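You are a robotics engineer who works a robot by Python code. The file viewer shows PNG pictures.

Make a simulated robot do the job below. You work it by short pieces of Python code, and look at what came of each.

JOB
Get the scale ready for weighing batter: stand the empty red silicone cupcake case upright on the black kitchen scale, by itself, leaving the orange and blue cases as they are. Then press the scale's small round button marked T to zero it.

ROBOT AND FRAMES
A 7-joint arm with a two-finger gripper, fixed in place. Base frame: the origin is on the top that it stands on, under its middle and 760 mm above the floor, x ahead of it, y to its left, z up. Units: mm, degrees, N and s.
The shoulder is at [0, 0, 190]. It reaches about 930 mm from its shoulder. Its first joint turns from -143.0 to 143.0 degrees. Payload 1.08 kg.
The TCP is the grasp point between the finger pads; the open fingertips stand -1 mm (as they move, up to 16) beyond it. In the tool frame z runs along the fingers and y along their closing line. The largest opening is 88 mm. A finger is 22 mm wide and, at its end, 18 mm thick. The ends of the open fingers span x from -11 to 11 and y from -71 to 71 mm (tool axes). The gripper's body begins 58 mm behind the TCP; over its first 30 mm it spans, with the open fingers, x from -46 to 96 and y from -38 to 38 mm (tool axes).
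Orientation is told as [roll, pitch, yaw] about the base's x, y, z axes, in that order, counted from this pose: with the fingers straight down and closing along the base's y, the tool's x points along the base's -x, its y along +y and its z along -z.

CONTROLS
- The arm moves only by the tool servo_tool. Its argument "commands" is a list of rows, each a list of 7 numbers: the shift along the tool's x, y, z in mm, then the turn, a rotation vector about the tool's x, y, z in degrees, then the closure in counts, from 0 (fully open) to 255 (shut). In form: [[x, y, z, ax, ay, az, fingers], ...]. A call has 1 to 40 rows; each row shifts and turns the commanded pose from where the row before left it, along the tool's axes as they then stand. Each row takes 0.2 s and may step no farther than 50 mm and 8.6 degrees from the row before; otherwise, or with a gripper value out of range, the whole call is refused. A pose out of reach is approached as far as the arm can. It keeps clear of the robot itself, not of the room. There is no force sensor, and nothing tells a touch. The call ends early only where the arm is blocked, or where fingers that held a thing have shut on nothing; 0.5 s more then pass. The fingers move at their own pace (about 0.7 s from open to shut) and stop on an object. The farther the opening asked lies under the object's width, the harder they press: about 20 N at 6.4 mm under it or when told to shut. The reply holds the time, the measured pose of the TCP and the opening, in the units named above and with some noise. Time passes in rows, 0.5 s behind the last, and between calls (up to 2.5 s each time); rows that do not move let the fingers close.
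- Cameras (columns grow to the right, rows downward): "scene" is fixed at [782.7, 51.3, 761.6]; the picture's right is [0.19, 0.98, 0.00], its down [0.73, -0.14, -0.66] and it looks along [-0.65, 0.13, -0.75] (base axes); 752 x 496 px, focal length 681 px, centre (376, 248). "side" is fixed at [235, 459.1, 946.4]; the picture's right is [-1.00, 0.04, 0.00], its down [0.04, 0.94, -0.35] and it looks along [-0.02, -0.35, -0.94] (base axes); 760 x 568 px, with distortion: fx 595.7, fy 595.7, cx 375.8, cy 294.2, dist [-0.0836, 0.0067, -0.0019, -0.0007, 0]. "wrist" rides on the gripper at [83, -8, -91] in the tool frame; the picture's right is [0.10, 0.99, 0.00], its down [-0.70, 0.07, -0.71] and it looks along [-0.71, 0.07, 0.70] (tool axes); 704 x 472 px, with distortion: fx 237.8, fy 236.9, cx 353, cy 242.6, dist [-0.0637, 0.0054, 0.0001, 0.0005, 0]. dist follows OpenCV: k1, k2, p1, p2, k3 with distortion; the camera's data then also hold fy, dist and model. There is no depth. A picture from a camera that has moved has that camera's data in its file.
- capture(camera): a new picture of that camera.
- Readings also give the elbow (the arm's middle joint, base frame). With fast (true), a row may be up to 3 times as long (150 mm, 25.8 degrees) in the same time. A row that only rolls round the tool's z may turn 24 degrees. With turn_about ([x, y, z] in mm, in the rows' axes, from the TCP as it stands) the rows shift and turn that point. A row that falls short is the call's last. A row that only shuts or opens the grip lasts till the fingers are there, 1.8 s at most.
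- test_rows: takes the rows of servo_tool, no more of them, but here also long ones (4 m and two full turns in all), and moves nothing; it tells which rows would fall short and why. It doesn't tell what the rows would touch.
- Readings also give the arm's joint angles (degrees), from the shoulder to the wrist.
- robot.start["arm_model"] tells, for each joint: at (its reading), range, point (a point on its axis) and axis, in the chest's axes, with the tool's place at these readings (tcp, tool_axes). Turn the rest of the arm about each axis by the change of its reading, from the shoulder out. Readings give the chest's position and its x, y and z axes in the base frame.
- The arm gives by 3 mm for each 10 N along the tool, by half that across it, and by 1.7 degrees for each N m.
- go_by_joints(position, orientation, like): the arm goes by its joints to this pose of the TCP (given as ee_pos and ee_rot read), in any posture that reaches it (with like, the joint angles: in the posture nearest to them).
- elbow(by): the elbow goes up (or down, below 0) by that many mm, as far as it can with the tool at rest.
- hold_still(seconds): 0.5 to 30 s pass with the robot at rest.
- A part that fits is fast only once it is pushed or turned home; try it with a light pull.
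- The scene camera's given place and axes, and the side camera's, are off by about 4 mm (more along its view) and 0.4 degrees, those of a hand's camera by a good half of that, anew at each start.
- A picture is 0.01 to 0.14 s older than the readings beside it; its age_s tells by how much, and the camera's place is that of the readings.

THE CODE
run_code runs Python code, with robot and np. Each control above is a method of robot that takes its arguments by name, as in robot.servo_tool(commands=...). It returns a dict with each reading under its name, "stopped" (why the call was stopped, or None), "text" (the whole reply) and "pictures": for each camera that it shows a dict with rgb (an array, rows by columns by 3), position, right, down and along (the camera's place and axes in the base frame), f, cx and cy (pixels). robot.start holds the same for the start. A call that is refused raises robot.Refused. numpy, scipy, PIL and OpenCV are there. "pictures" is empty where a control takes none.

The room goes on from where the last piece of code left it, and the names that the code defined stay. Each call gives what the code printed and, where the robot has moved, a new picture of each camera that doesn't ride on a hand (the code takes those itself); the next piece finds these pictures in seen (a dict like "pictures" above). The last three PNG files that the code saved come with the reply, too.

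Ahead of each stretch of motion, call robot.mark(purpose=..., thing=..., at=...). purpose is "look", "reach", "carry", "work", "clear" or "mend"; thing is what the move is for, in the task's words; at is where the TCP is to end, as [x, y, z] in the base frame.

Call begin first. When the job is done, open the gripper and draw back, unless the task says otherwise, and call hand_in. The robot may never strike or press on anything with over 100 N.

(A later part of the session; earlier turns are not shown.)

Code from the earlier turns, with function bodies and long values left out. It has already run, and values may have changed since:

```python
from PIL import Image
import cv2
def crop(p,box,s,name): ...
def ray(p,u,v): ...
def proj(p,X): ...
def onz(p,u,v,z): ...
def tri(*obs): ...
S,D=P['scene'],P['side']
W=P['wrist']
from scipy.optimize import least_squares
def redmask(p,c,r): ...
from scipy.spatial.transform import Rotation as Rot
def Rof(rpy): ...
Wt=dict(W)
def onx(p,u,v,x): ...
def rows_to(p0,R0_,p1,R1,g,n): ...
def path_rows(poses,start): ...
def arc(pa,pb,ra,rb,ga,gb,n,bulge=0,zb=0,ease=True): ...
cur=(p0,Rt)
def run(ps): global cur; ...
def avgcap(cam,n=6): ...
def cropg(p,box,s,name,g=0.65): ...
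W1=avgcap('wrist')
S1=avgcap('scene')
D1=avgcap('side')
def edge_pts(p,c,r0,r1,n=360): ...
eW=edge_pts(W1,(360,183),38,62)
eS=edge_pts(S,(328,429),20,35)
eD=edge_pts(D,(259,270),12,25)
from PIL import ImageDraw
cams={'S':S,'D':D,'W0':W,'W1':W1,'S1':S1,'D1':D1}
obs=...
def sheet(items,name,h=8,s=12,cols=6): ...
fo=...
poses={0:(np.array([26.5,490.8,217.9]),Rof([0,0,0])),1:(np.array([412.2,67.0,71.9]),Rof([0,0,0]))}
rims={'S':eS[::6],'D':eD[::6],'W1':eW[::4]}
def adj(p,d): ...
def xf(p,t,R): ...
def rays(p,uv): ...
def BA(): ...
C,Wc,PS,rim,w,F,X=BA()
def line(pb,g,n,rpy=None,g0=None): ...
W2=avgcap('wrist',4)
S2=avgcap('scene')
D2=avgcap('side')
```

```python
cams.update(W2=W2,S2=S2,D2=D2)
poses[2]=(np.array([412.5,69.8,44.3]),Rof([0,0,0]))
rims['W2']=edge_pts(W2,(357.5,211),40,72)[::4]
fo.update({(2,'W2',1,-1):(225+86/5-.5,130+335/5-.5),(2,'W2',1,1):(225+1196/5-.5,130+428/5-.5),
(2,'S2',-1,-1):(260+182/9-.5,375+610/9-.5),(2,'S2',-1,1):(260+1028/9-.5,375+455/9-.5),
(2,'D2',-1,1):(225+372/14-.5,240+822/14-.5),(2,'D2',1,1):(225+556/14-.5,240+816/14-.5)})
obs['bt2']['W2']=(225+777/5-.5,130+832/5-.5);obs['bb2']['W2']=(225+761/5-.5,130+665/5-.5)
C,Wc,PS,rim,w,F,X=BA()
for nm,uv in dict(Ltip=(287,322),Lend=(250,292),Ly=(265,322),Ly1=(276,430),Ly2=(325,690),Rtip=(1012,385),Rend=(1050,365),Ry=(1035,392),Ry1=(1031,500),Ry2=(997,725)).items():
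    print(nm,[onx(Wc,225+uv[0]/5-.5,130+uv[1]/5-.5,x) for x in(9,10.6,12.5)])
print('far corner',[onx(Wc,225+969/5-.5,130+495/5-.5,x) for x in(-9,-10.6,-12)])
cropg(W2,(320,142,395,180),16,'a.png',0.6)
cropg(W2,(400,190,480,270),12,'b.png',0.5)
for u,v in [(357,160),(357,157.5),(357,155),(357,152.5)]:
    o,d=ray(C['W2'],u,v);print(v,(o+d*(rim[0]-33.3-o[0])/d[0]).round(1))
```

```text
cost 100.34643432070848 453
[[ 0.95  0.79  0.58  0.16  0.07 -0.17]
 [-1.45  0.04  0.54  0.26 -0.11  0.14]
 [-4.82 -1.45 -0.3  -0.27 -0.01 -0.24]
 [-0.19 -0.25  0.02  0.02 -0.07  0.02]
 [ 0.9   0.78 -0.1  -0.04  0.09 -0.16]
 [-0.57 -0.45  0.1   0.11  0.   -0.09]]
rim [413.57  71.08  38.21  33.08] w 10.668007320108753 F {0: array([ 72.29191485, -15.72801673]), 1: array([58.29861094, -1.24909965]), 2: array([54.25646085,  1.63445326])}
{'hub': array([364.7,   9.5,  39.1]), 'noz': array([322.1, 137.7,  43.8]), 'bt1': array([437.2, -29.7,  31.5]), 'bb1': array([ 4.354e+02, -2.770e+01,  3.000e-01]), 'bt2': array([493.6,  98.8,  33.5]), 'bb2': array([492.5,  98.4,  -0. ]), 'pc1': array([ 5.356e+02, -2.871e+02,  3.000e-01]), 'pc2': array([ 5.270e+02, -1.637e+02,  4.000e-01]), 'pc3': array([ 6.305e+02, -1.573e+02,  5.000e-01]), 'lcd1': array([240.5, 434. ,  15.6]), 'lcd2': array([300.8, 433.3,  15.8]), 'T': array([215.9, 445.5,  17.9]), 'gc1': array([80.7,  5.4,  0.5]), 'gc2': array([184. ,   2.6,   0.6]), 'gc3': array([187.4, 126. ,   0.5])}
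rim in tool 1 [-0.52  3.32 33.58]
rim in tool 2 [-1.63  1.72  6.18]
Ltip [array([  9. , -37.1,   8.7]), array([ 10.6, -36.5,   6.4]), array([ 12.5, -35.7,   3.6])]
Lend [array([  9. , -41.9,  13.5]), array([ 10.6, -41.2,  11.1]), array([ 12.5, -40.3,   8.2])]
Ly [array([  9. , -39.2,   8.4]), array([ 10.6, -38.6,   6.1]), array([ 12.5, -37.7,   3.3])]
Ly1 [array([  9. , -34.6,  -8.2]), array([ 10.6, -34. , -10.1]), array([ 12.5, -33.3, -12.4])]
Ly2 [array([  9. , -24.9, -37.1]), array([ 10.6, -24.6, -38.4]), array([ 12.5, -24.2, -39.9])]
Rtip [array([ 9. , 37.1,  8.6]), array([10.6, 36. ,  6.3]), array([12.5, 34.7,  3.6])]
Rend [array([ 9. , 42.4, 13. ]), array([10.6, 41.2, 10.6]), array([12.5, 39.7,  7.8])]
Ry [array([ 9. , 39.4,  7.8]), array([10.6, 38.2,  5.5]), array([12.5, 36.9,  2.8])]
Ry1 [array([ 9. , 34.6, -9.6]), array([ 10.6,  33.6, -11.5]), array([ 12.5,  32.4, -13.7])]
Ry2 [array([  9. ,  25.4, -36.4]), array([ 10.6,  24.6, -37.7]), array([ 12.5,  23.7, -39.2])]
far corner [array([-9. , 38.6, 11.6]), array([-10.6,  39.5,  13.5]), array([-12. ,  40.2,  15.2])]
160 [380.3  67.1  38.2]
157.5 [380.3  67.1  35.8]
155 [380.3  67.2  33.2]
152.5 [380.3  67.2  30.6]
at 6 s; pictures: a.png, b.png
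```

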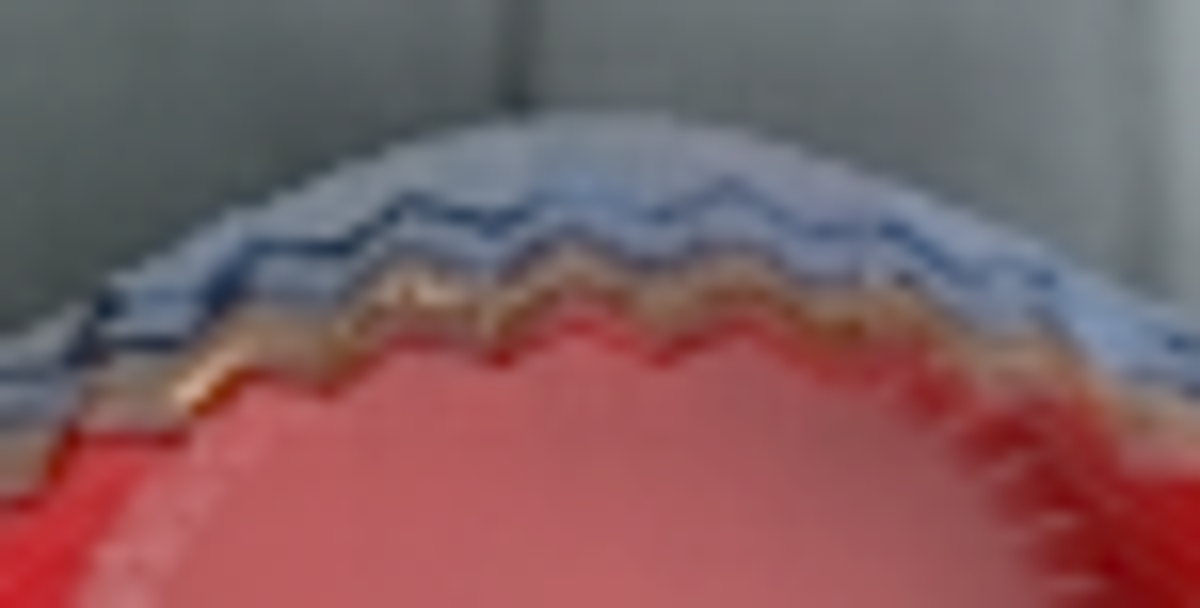

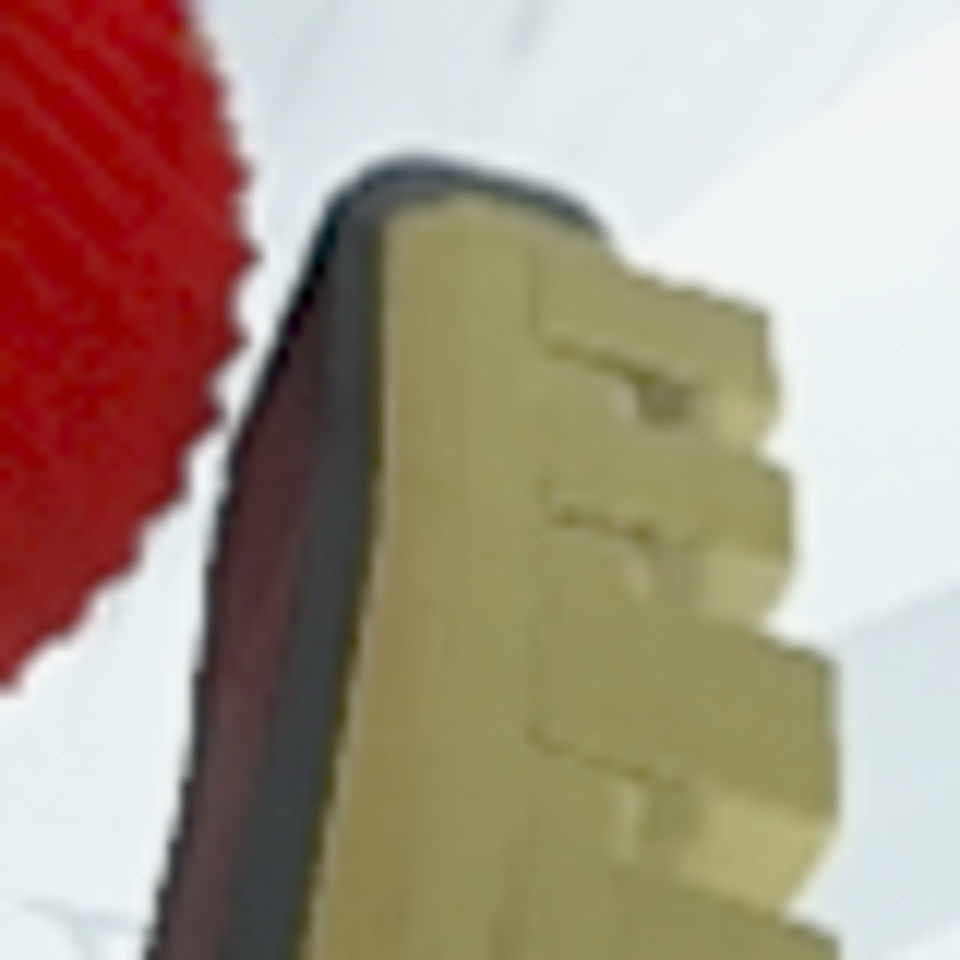

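```python
tgt=cur[0]+[1.2,1.5,1.4]
r=run([(tgt,cur[1],75),(tgt,cur[1],93),(tgt,cur[1],93)])
W3=avgcap('wrist',4);S3=avgcap('scene')
cropg(W3,(225,130,485,320),5,'a.png')
crop(S3,(260,375,390,485),9,'b.png')
cropg(W3,(385,180,465,260),12,'c.png',0.5)
```

```text
t: 7.2
ee_pos: [411.8, 71.3, 45.2]
ee_rot: [0.2, 0.0, -0.1]
gripper_width: 57.7
joint angles: [-15.7, 18.5, 7.5, 24.2, -17.9, 9.3, 19.5]
elbow: [341.0, 45.3, 423.8]
joints allow a turn about the tool's z of: [180.0, -200.0]
chest position: [-0.3, 0.0, 275.2]
chest axes: [[1.0, 0.0, 0.0], [0.0, 1.0, 0.0], [0.0, 0.0, 1.0]] 
stopped: None
[[330.6  62.6 136.2]
 [330.6  62.6 136.2]
 [330.6  62.6 136.2]
 [330.6  62.6 136.2]]
at 7 s; pictures: scene, side, a.png, b.png, c.png
```

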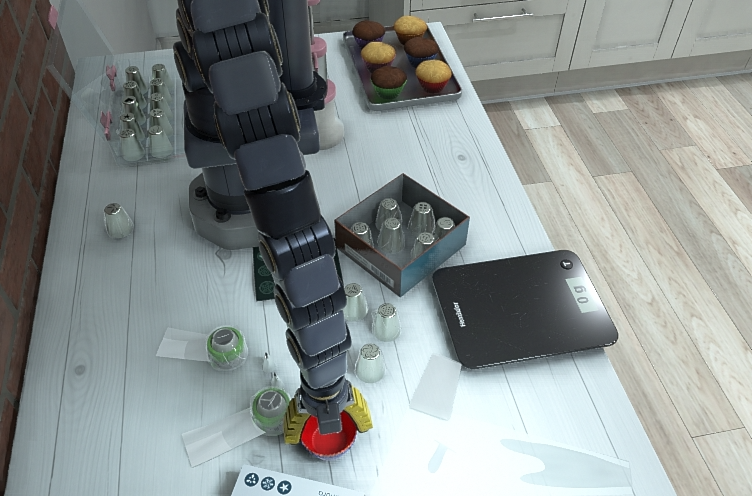

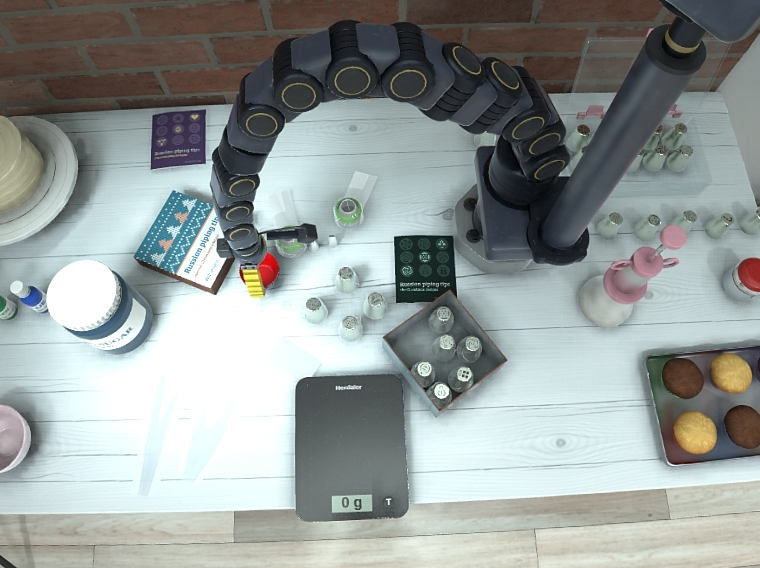

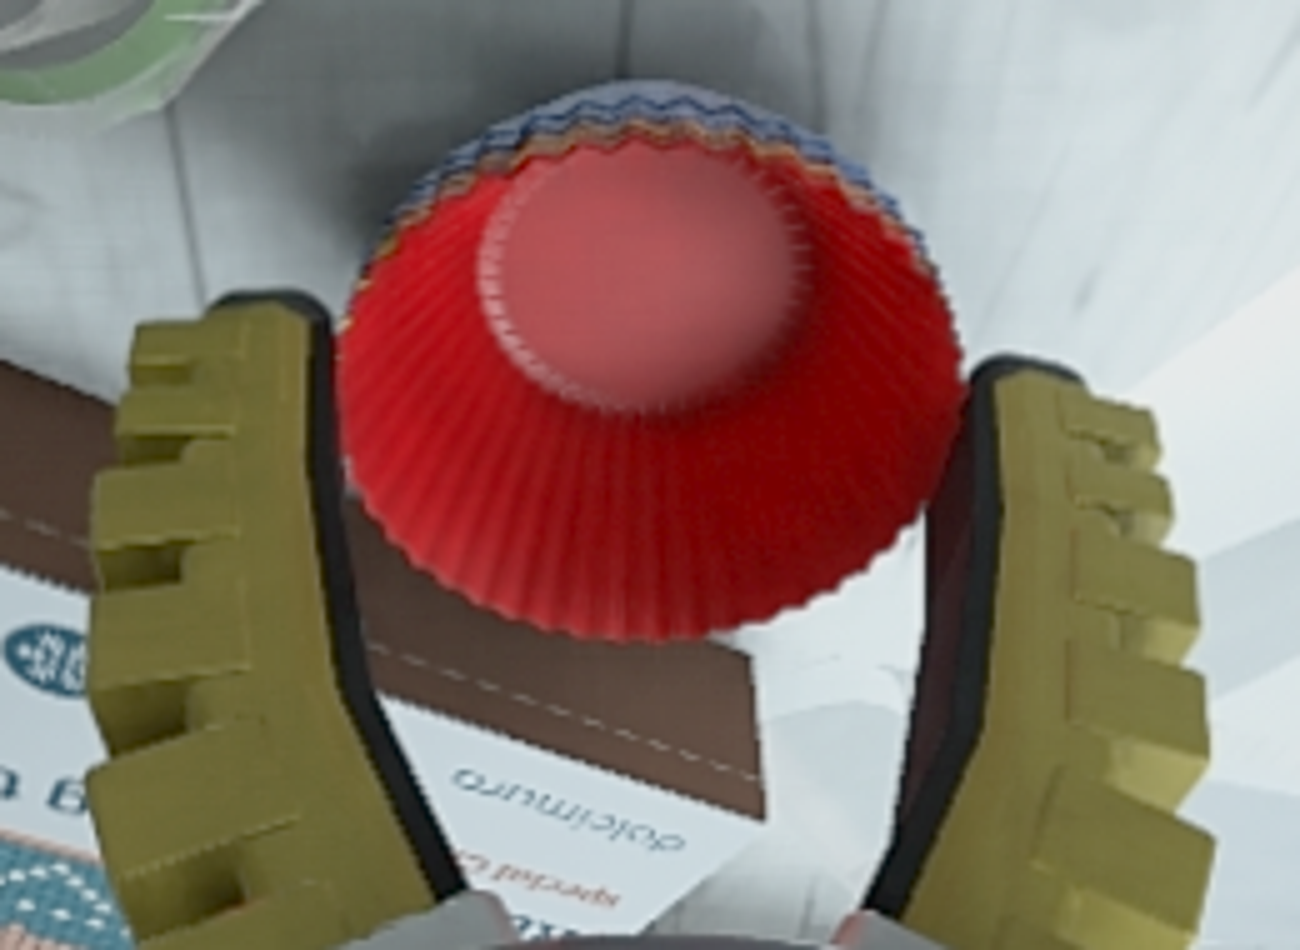

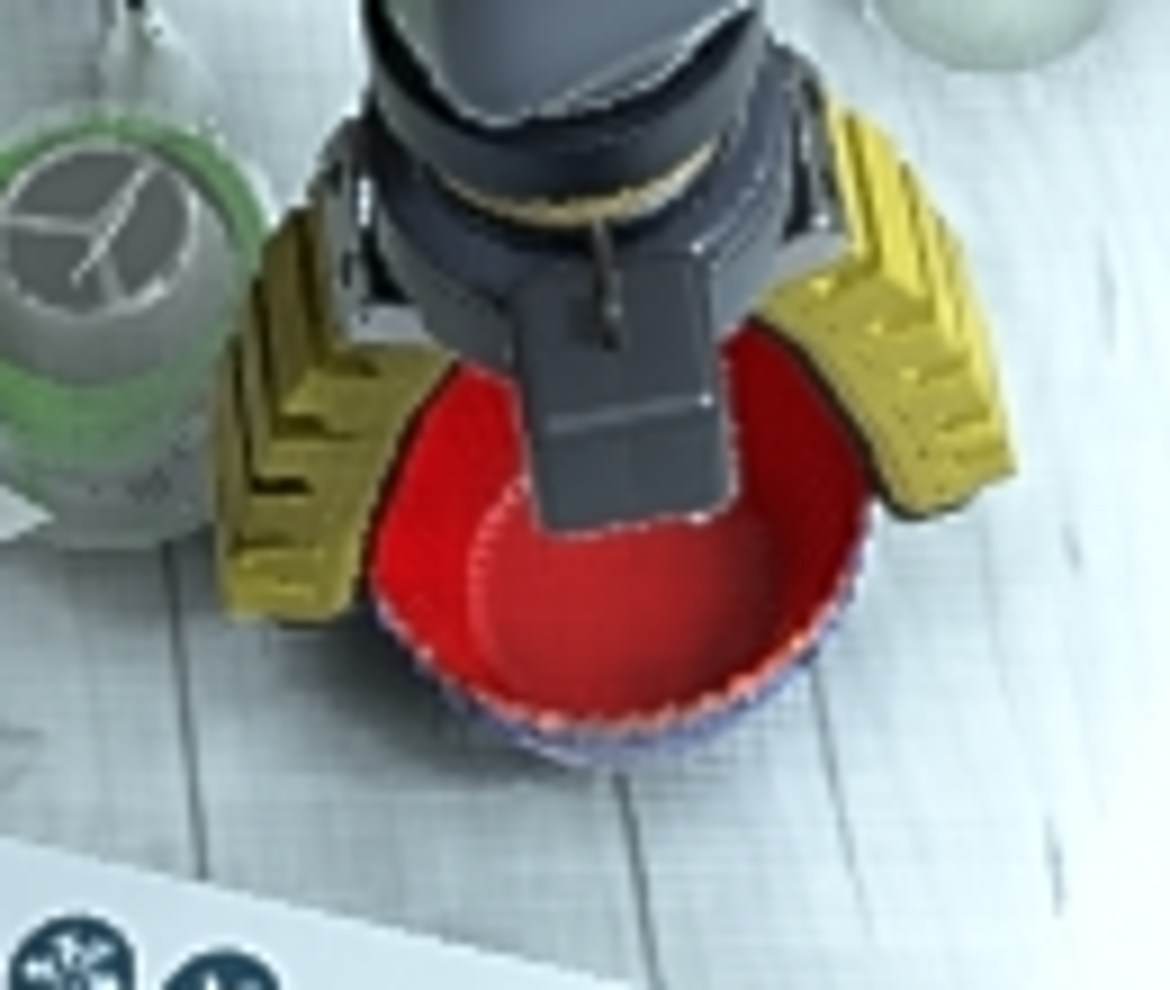

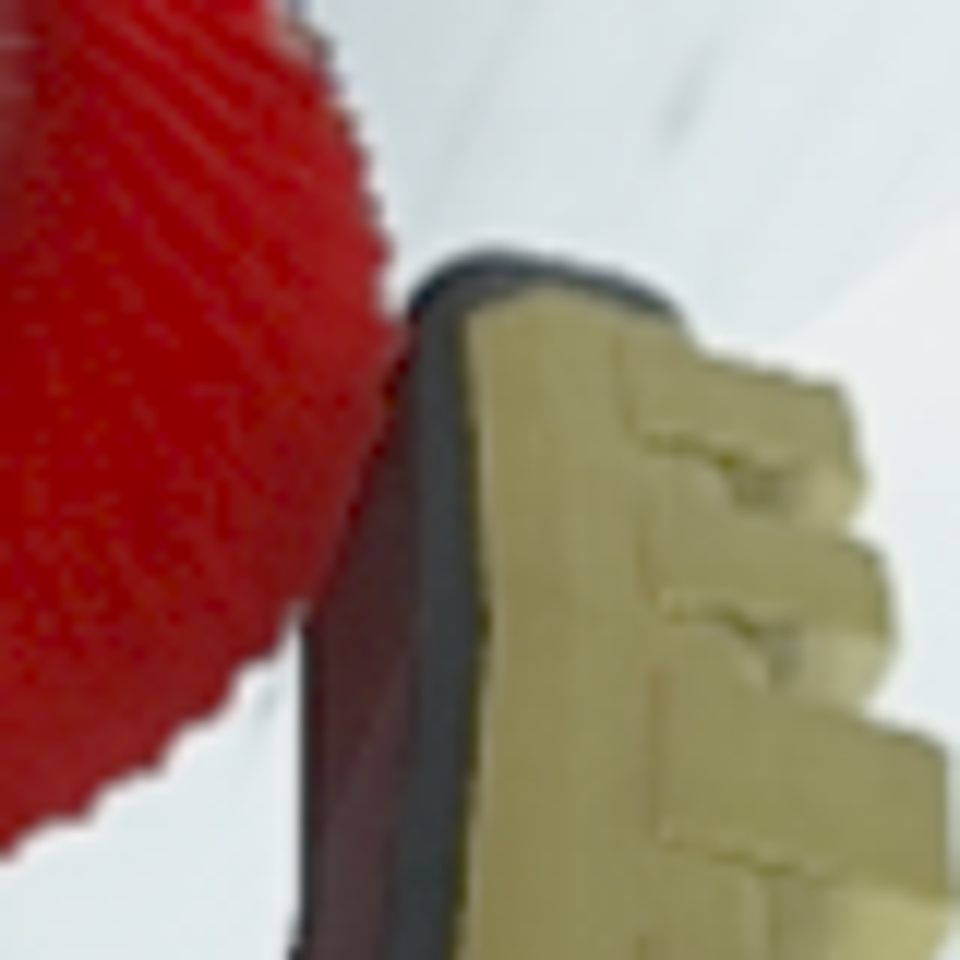

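```python
for nm,uv in dict(Ltip=(331,318),Ly=(308,318),Ly1=(309,430),Rtip=(971,382),Ry=(996,383),Ry1=(1002,500)).items():
    print(nm,[onx(Wc,225+uv[0]/5-.5,130+uv[1]/5-.5,x) for x in(8,9,10.6)])
print('far corner',[onx(Wc,385+303/12-.5,180+610/12-.5,x) for x in(-8,-9,-10.6)])
e=edge_pts(W3,(355,208),40,72);e=e[((e[:,2]>30)&(e[:,2]<150))|((e[:,2]>200)&(e[:,2]<345))]
def fitrim(e,rad=33.08):
    d=rays(Wc,e);o=Wc['position']
    f=lambda x:np.linalg.norm((o+d*((x[2]-o[2])/d[:,2:]))[:,:2]-x[:2],axis=1)-rad
    return least_squares(f,[0,0,7],loss='soft_l1',f_scale=.5).x.round(2)
print(fitrim(e))
a=S2['rgb'][445:465,310:350].astype(np.float32).mean(2);b=S3['rgb'][445:465,310:350].astype(np.float32).mean(2)
print(cv2.findTransformECC(a,b,np.eye(2,3,dtype=np.float32),cv2.MOTION_TRANSLATION))
cropg(W3,(265,175,325,245),14,'a.png',0.5)
```

```text
Ltip [array([  8. , -33.4,  11.4]), array([  9., -33.,  10.]), array([ 10.6, -32.5,   7.6])]
Ly [array([  8. , -35.6,  11.1]), array([  9. , -35.3,   9.7]), array([ 10.6, -34.7,   7.3])]
Ly1 [array([  8. , -32.1,  -6.6]), array([  9. , -31.7,  -7.8]), array([ 10.6, -31.2,  -9.8])]
Rtip [array([ 8. , 33.2,  9.9]), array([ 9. , 32.6,  8.5]), array([10.6, 31.6,  6.2])]
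Ry [array([ 8. , 36. , 10.2]), array([ 9. , 35.4,  8.7]), array([10.6, 34.3,  6.4])]
Ry1 [array([ 8. , 32.4, -8.8]), array([  9. ,  31.8, -10. ]), array([ 10.6,  30.8, -11.8])]
far corner [array([-8. , 32.5,  8.2]), array([-9. , 33. ,  9.4]), array([-10.6,  33.8,  11.2])]
[-0.15 -0.06  7.01]
(0.9995446270178416, array([[ 1.        ,  0.        , -0.00702358],
       [ 0.        ,  1.        , -0.01994906]], dtype=float32))
at 7 s; pictures: a.png
```

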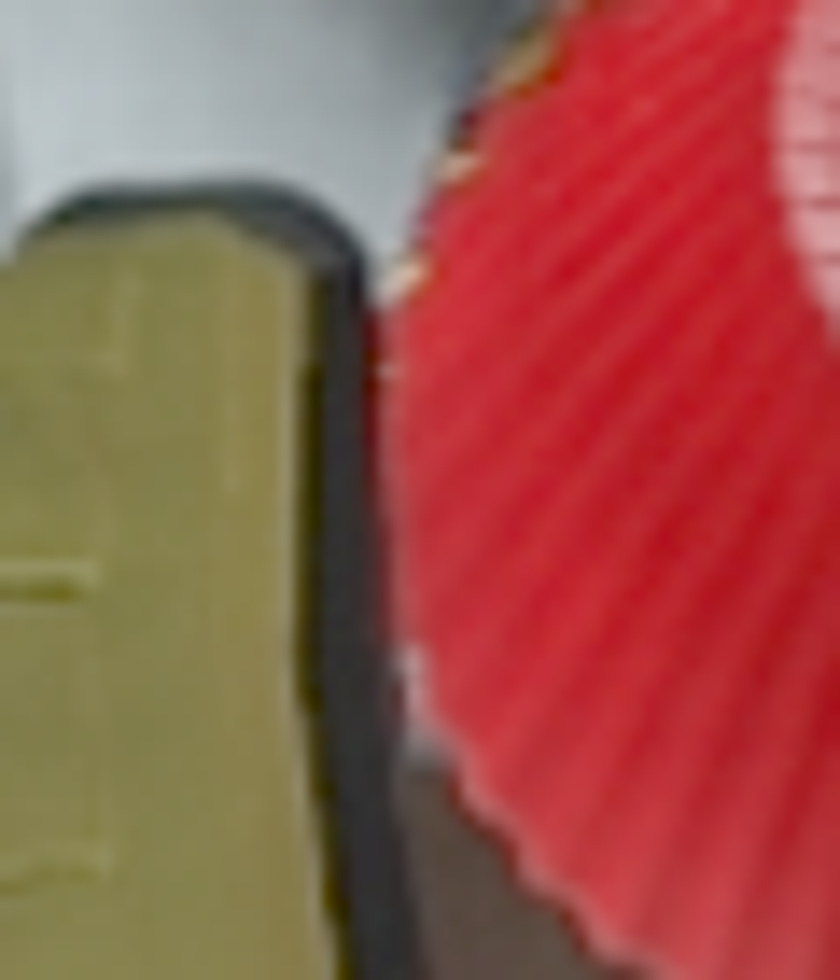

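```python
robot.mark(purpose="carry",thing="red silicone cupcake case",at=[269,345,55])
r=run(line(cur[0]+[0,0,20],93,5))
W4=avgcap('wrist',2);S4=avgcap('scene',3)
cropg(W4,(225,100,485,320),4,'a.png')
crop(S4,(260,375,390,485),8,'b.png')
```

```text
t: 8.5
ee_pos: [414.4, 72.4, 65.6]
ee_rot: [0.2, -0.1, -0.1]
gripper_width: 57.7
joint angles: [-17.0, 17.5, 9.1, 24.2, -21.2, 10.3, 21.0]
elbow: [331.7, 40.2, 441.1]
joints allow a turn about the tool's z of: [180.0, -200.0]
chest position: [-0.3, 0.0, 275.2]
chest axes: [[1.0, 0.0, 0.0], [0.0, 1.0, 0.0], [0.0, 0.0, 1.0]] 
stopped: None
[[331.9  62.7 156.2]
 [331.9  62.7 156.2]]
at 9 s; pictures: scene, side, a.png, b.png
```

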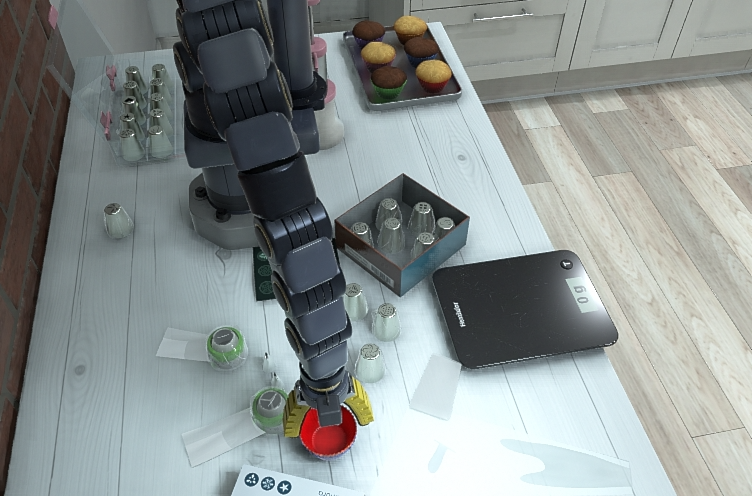

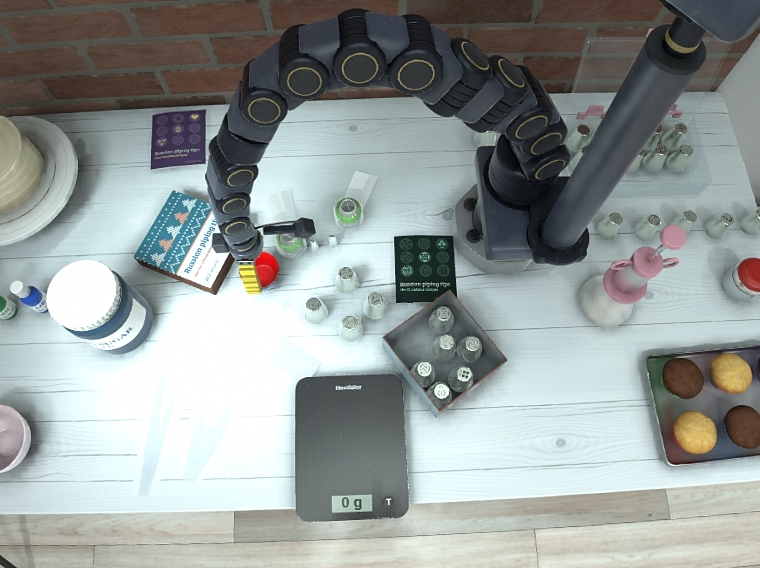

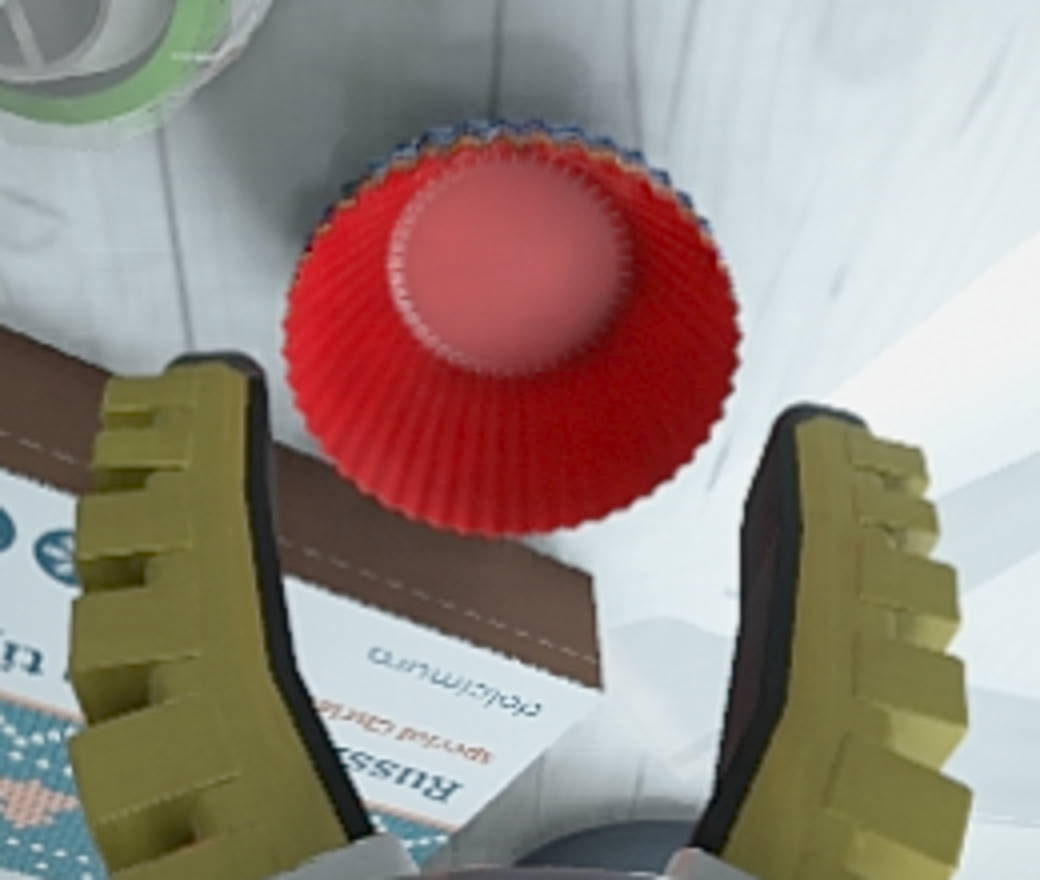

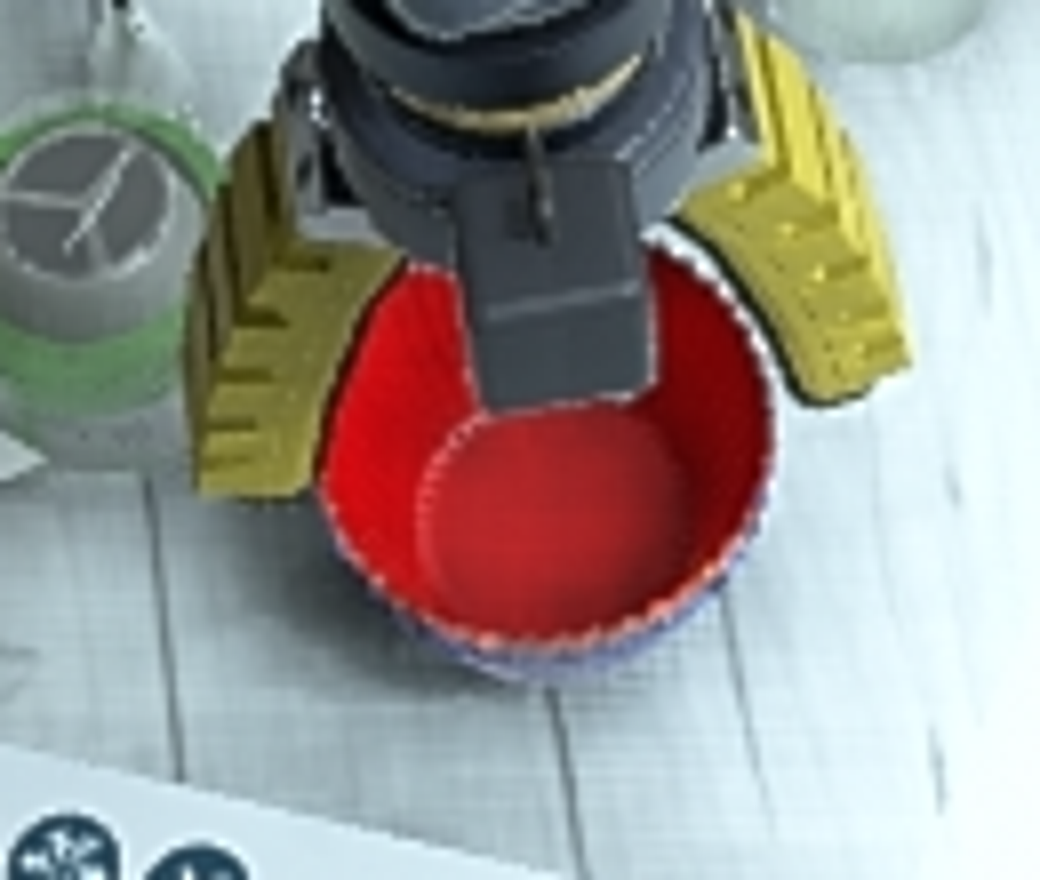

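```python
def ym(p): 
    a=p['rgb'].astype(np.float32);return np.clip(np.minimum(a[...,0],a[...,1])-a[...,2],0,None)
def shift(a,b):
    return cv2.findTransformECC(np.ascontiguousarray(a),np.ascontiguousarray(b),np.eye(2,3,dtype=np.float32),cv2.MOTION_TRANSLATION)[1][:,2].round(2)
for sl in (np.s_[180:235,235:298],np.s_[195:250,412:475]): print(shift(ym(W3)[sl],ym(W4)[sl]))
g=lambda p:p['rgb'].astype(np.float32).mean(2)
print(shift(g(S2)[445:465,310:350],g(S4)[445:465,310:350]))
e=edge_pts(W4,(353,184),36,66);print(fitrim(e))
d=rays(Wc,e);o=Wc['position'];x=fitrim(e);rr=np.linalg.norm((o+d*((x[2]-o[2])/d[:,2:]))[:,:2]-x[:2],axis=1);print(np.percentile(rr,[5,25,50,75,95]))
print([onx(Wc,455+340/12-.5,205+202/12-.5,x) for x in (8,9,10.6)],[onx(Wc,175+510/12-.5,185+170/12-.5,x) for x in (8,9,10.6)])
print([onx(Wc,385+495/12-.5,180+250/12-.5,x) for x in (8,9,10.6)],[onx(Wc,265+230/14-.5,175+180/14-.5,x) for x in (8,9,10.6)])
cropg(W4,(385,180,465,260),12,'c.png',0.5)
```

```text
[ 0.02 -0.25]
[-0.01  0.06]
[0.   0.01]
[ 1.62 -1.12 27.27]
[32.63739788 32.84828632 33.05586533 33.29429575 33.63839159]
[array([ 8. , 66.1,  1.6]), array([ 9. , 65.1,  0.3]), array([10.6, 63.3, -1.8])] [array([  8. , -66.9,   2.1]), array([  9. , -66. ,   0.7]), array([ 10.6, -64.7,  -1.4])]
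[array([ 8. , 38.5, 15.8]), array([ 9. , 37.8, 14.3]), array([10.6, 36.7, 11.9])] [array([  8. , -39.3,  16. ]), array([  9. , -38.9,  14.5]), array([ 10.6, -38.2,  12. ])]
at 9 s; pictures: c.png
```

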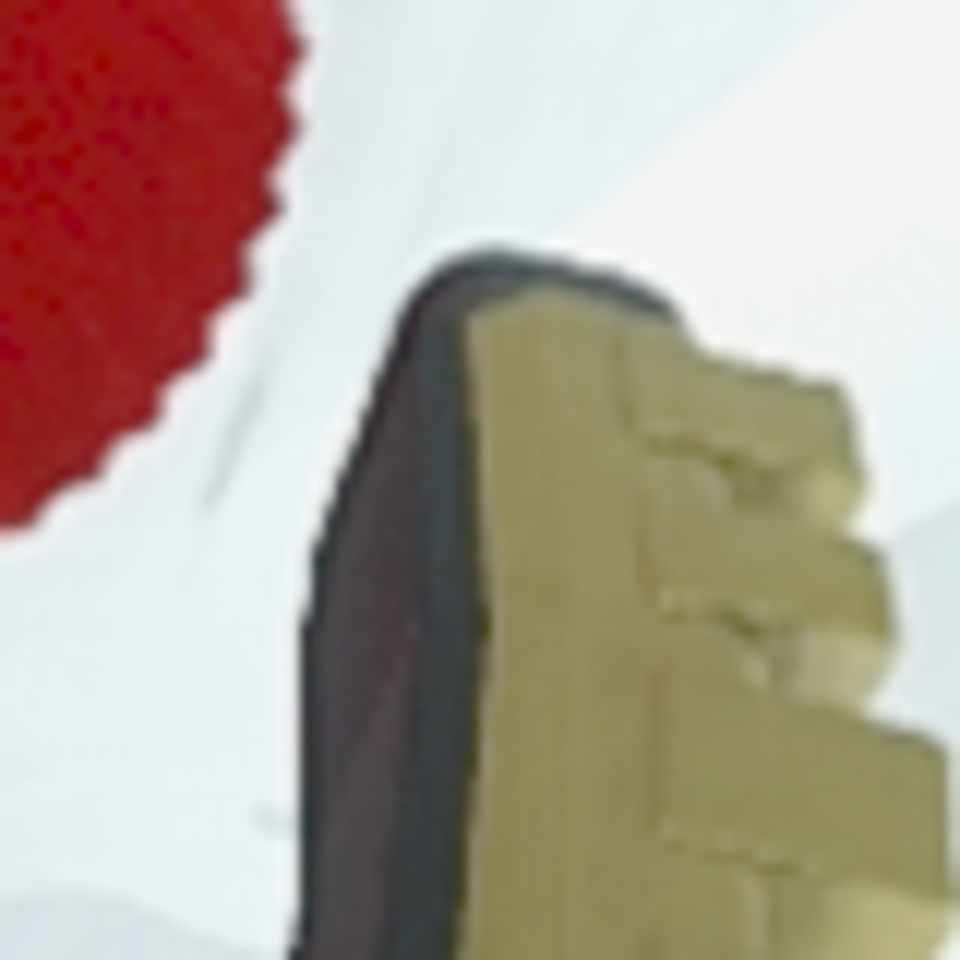

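```python
robot.mark(purpose="mend",thing="red silicone cupcake case",at=[413.5,70.8,45.2])
r=run(line([413.5,70.8,45.2],82,4))
W5=avgcap('wrist',3)
def rimtool(p,c=(355,208)):
    e=edge_pts(p,c,40,72);e=e[((e[:,2]>30)&(e[:,2]<150))|((e[:,2]>200)&(e[:,2]<345))];return fitrim(e)
x=rimtool(W5);print(x)
if abs(x[0])<2.5 and abs(x[1])<1.3 and 6<x[2]<8.3:
    r=run([(cur[0],cur[1],101)])
    W5=avgcap('wrist',3);print(rimtool(W5))
    for sl in (np.s_[180:235,235:298],np.s_[195:250,412:475]): print(shift(ym(W4)[sl],ym(W5)[sl]))
S5=avgcap('scene',4);print(shift(g(S2)[445:465,310:350],g(S5)[445:465,310:350]))
cropg(W5,(225,130,485,320),5,'a.png')
```

```text
t: 9.8
ee_pos: [412.2, 70.3, 47.1]
ee_rot: [0.2, 0.0, 0.0]
gripper_width: 60.9
joint angles: [-16.7, 18.4, 9.0, 24.2, -21.3, 9.4, 20.9]
elbow: [342.9, 39.8, 425.6]
joints allow a turn about the tool's z of: [180.0, -200.0]
chest position: [-0.3, 0.0, 275.2]
chest axes: [[1.0, 0.0, 0.0], [0.0, 1.0, 0.0], [0.0, 0.0, 1.0]] 
stopped: None
[[330.8  61.1 137.5]
 [330.8  61.1 137.5]
 [330.8  61.1 137.5]]
[-0.11  1.48  7.94]
[-0.01 -0.01]
at 10 s; pictures: scene, side, a.png
```

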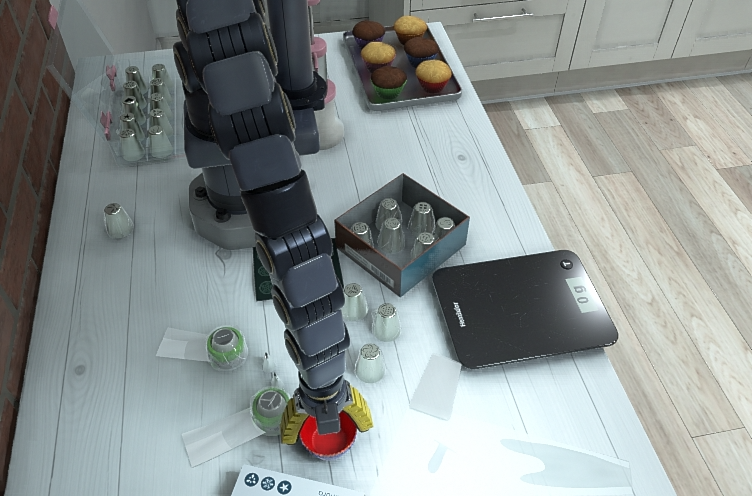

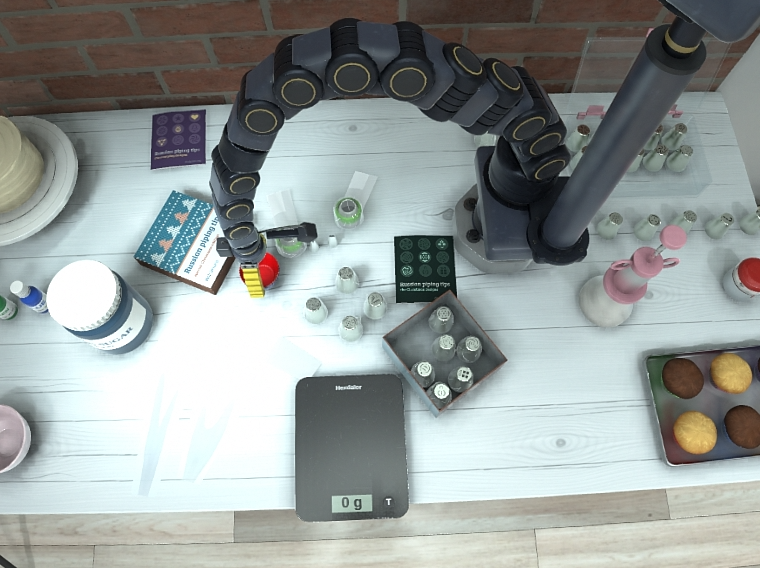

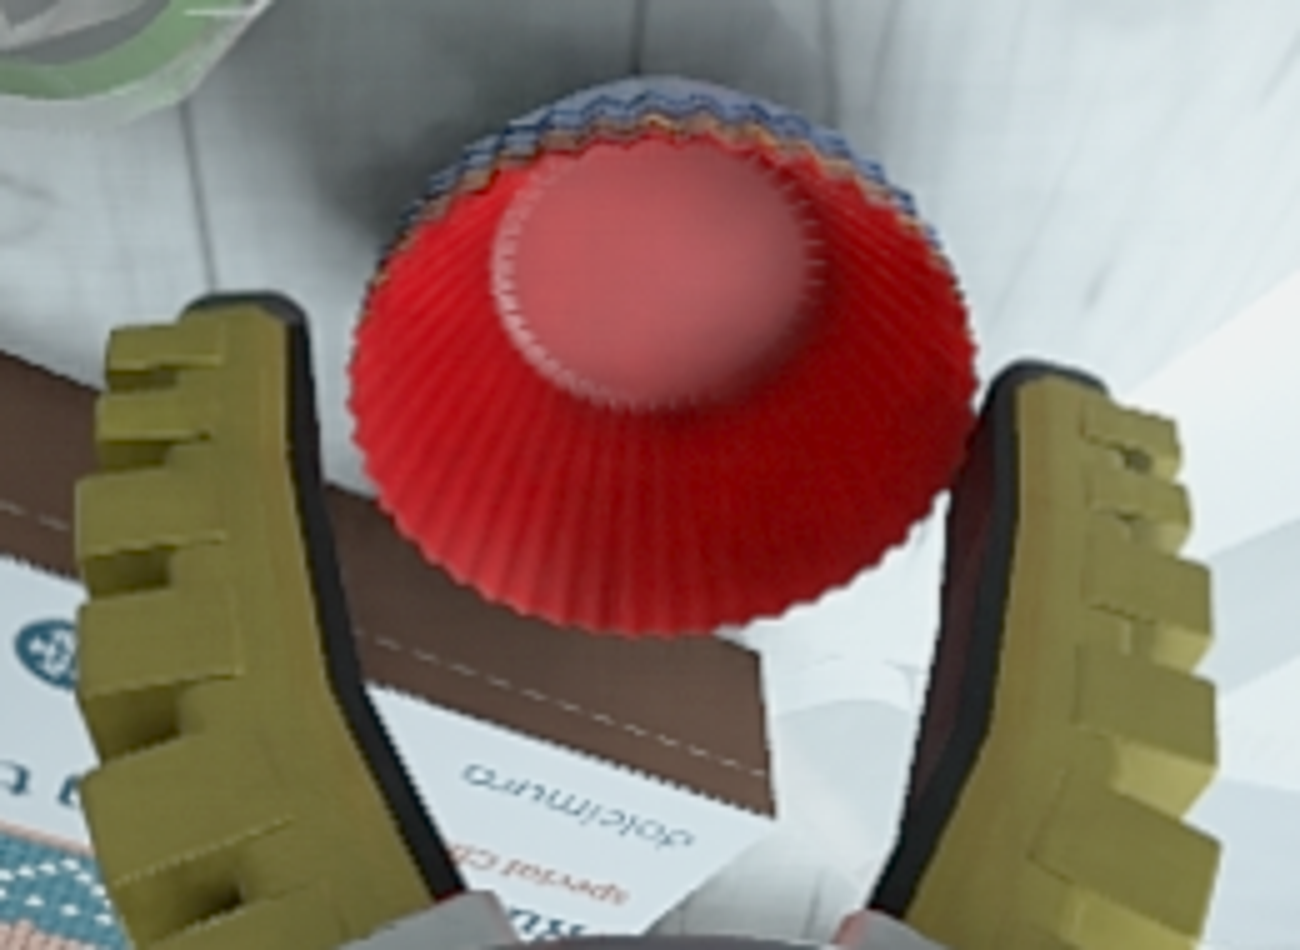

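```python
tgt=cur[0]+[0,1.2,-0.6]
r=run([(tgt,cur[1],82),(tgt,cur[1],101),(tgt,cur[1],101)])
W5=avgcap('wrist',3);print(rimtool(W5))
for sl in (np.s_[180:235,235:298],np.s_[195:250,412:475]): print(shift(ym(W4)[sl],ym(W5)[sl]))
S5=avgcap('scene',4);print(shift(g(S2)[445:465,310:350],g(S5)[445:465,310:350]))
cropg(W5,(225,130,485,320),5,'a.png')
```

```text
t: 10.7
ee_pos: [412.9, 71.5, 46.9]
ee_rot: [0.2, 0.0, -0.1]
gripper_width: 55.1
joint angles: [-17.0, 18.5, 9.0, 24.1, -21.1, 9.5, 21.0]
elbow: [342.8, 43.1, 425.3]
joints allow a turn about the tool's z of: [180.0, -200.0]
chest position: [-0.3, 0.0, 275.2]
chest axes: [[1.0, 0.0, 0.0], [0.0, 1.0, 0.0], [0.0, 0.0, 1.0]] 
stopped: None
[[329.8  63.4 135.6]
 [329.8  63.4 135.6]
 [329.8  63.4 135.6]]
[0.48 0.01 7.3 ]
[ 1.81 -0.02]
[-1.45 -0.41]
[ 0.23 -0.36]
at 11 s; pictures: scene, side, a.png
```

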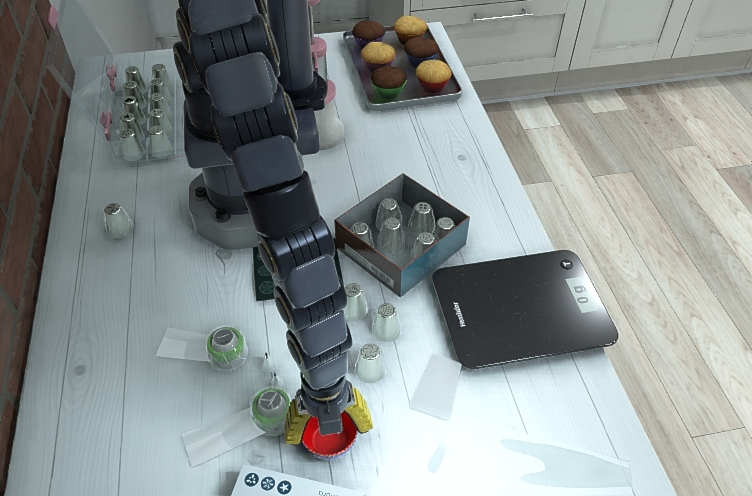

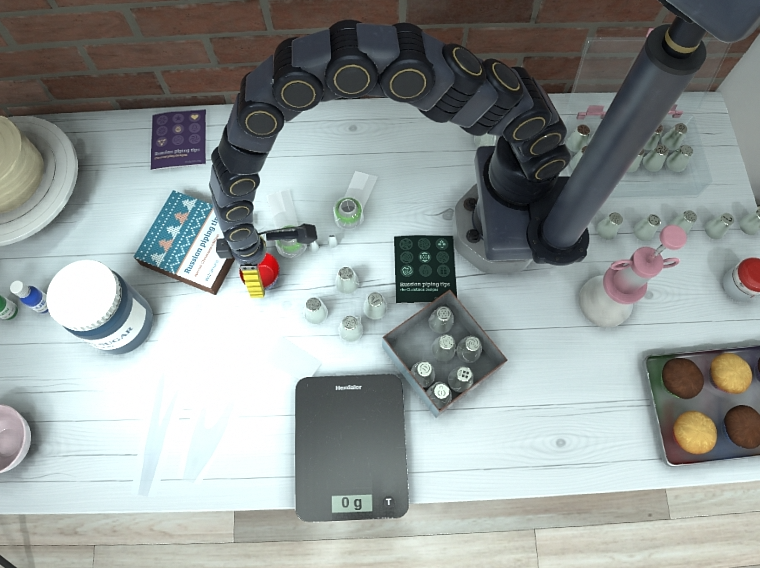

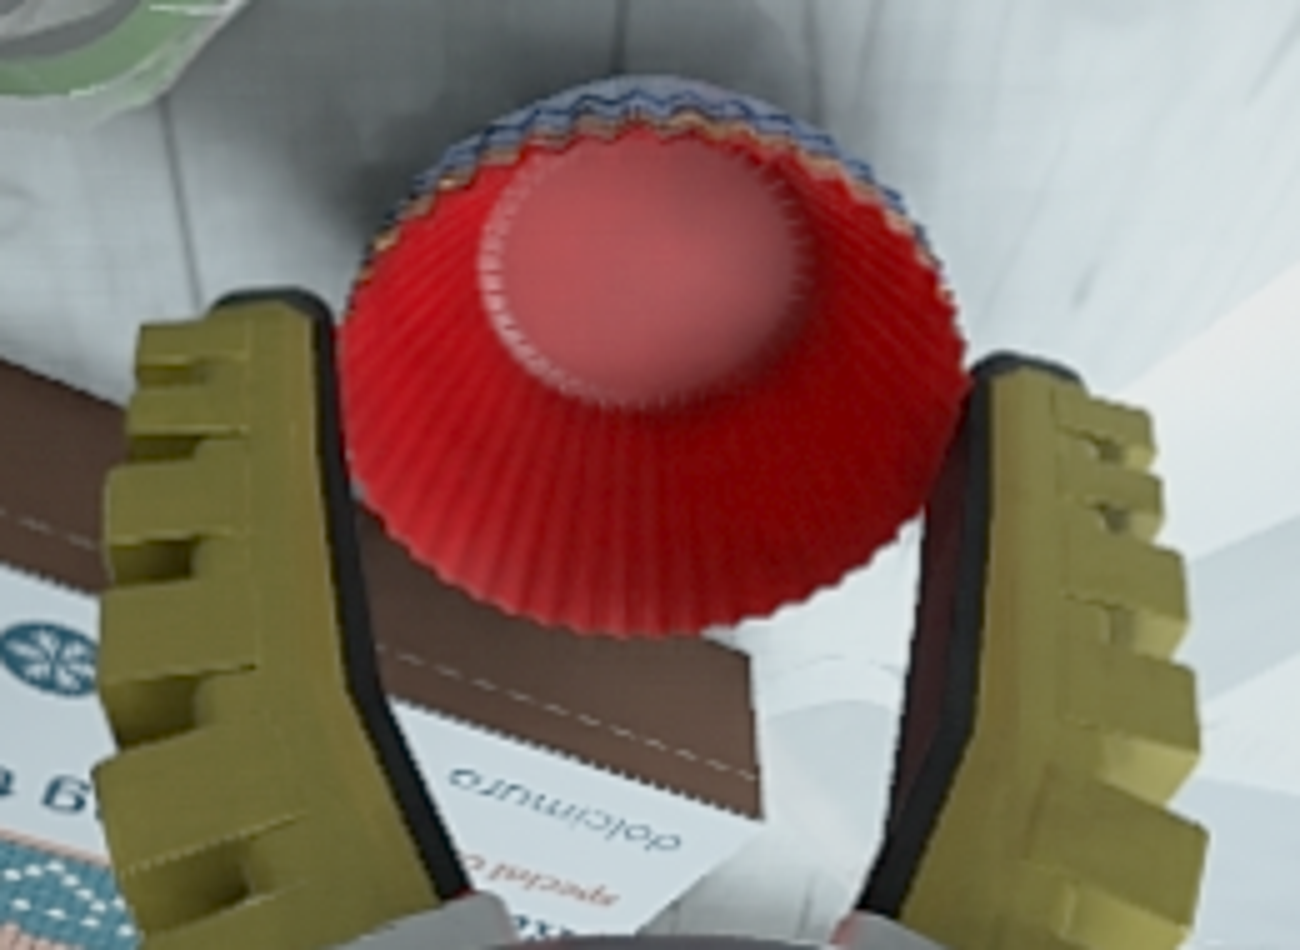

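```python
robot.mark(purpose="carry",thing="red silicone cupcake case",at=[269,345,55])
r=run(line(cur[0]+[0,0,22],101,5))
W6=avgcap('wrist',2);S6=avgcap('scene',3)
print(rimtool(W6))
cropg(W6,(225,100,485,320),4,'a.png')
crop(S6,(260,375,390,485),8,'b.png')
```

```text
t: 12.0
ee_pos: [412.4, 72.7, 66.5]
ee_rot: [0.2, -0.1, -0.1]
gripper_width: 55.1
joint angles: [-16.9, 17.4, 8.8, 24.3, -20.9, 10.3, 21.1]
elbow: [334.0, 41.5, 446.6]
joints allow a turn about the tool's z of: [180.0, -200.0]
chest position: [-0.3, 0.0, 275.2]
chest axes: [[1.0, 0.0, 0.0], [0.0, 1.0, 0.0], [0.0, 0.0, 1.0]] 
stopped: None
[[331.2  64.2 156.8]
 [331.2  64.2 156.8]]
[ 3.66 -1.51  4.42]
at 12 s; pictures: scene, side, a.png, b.png
```

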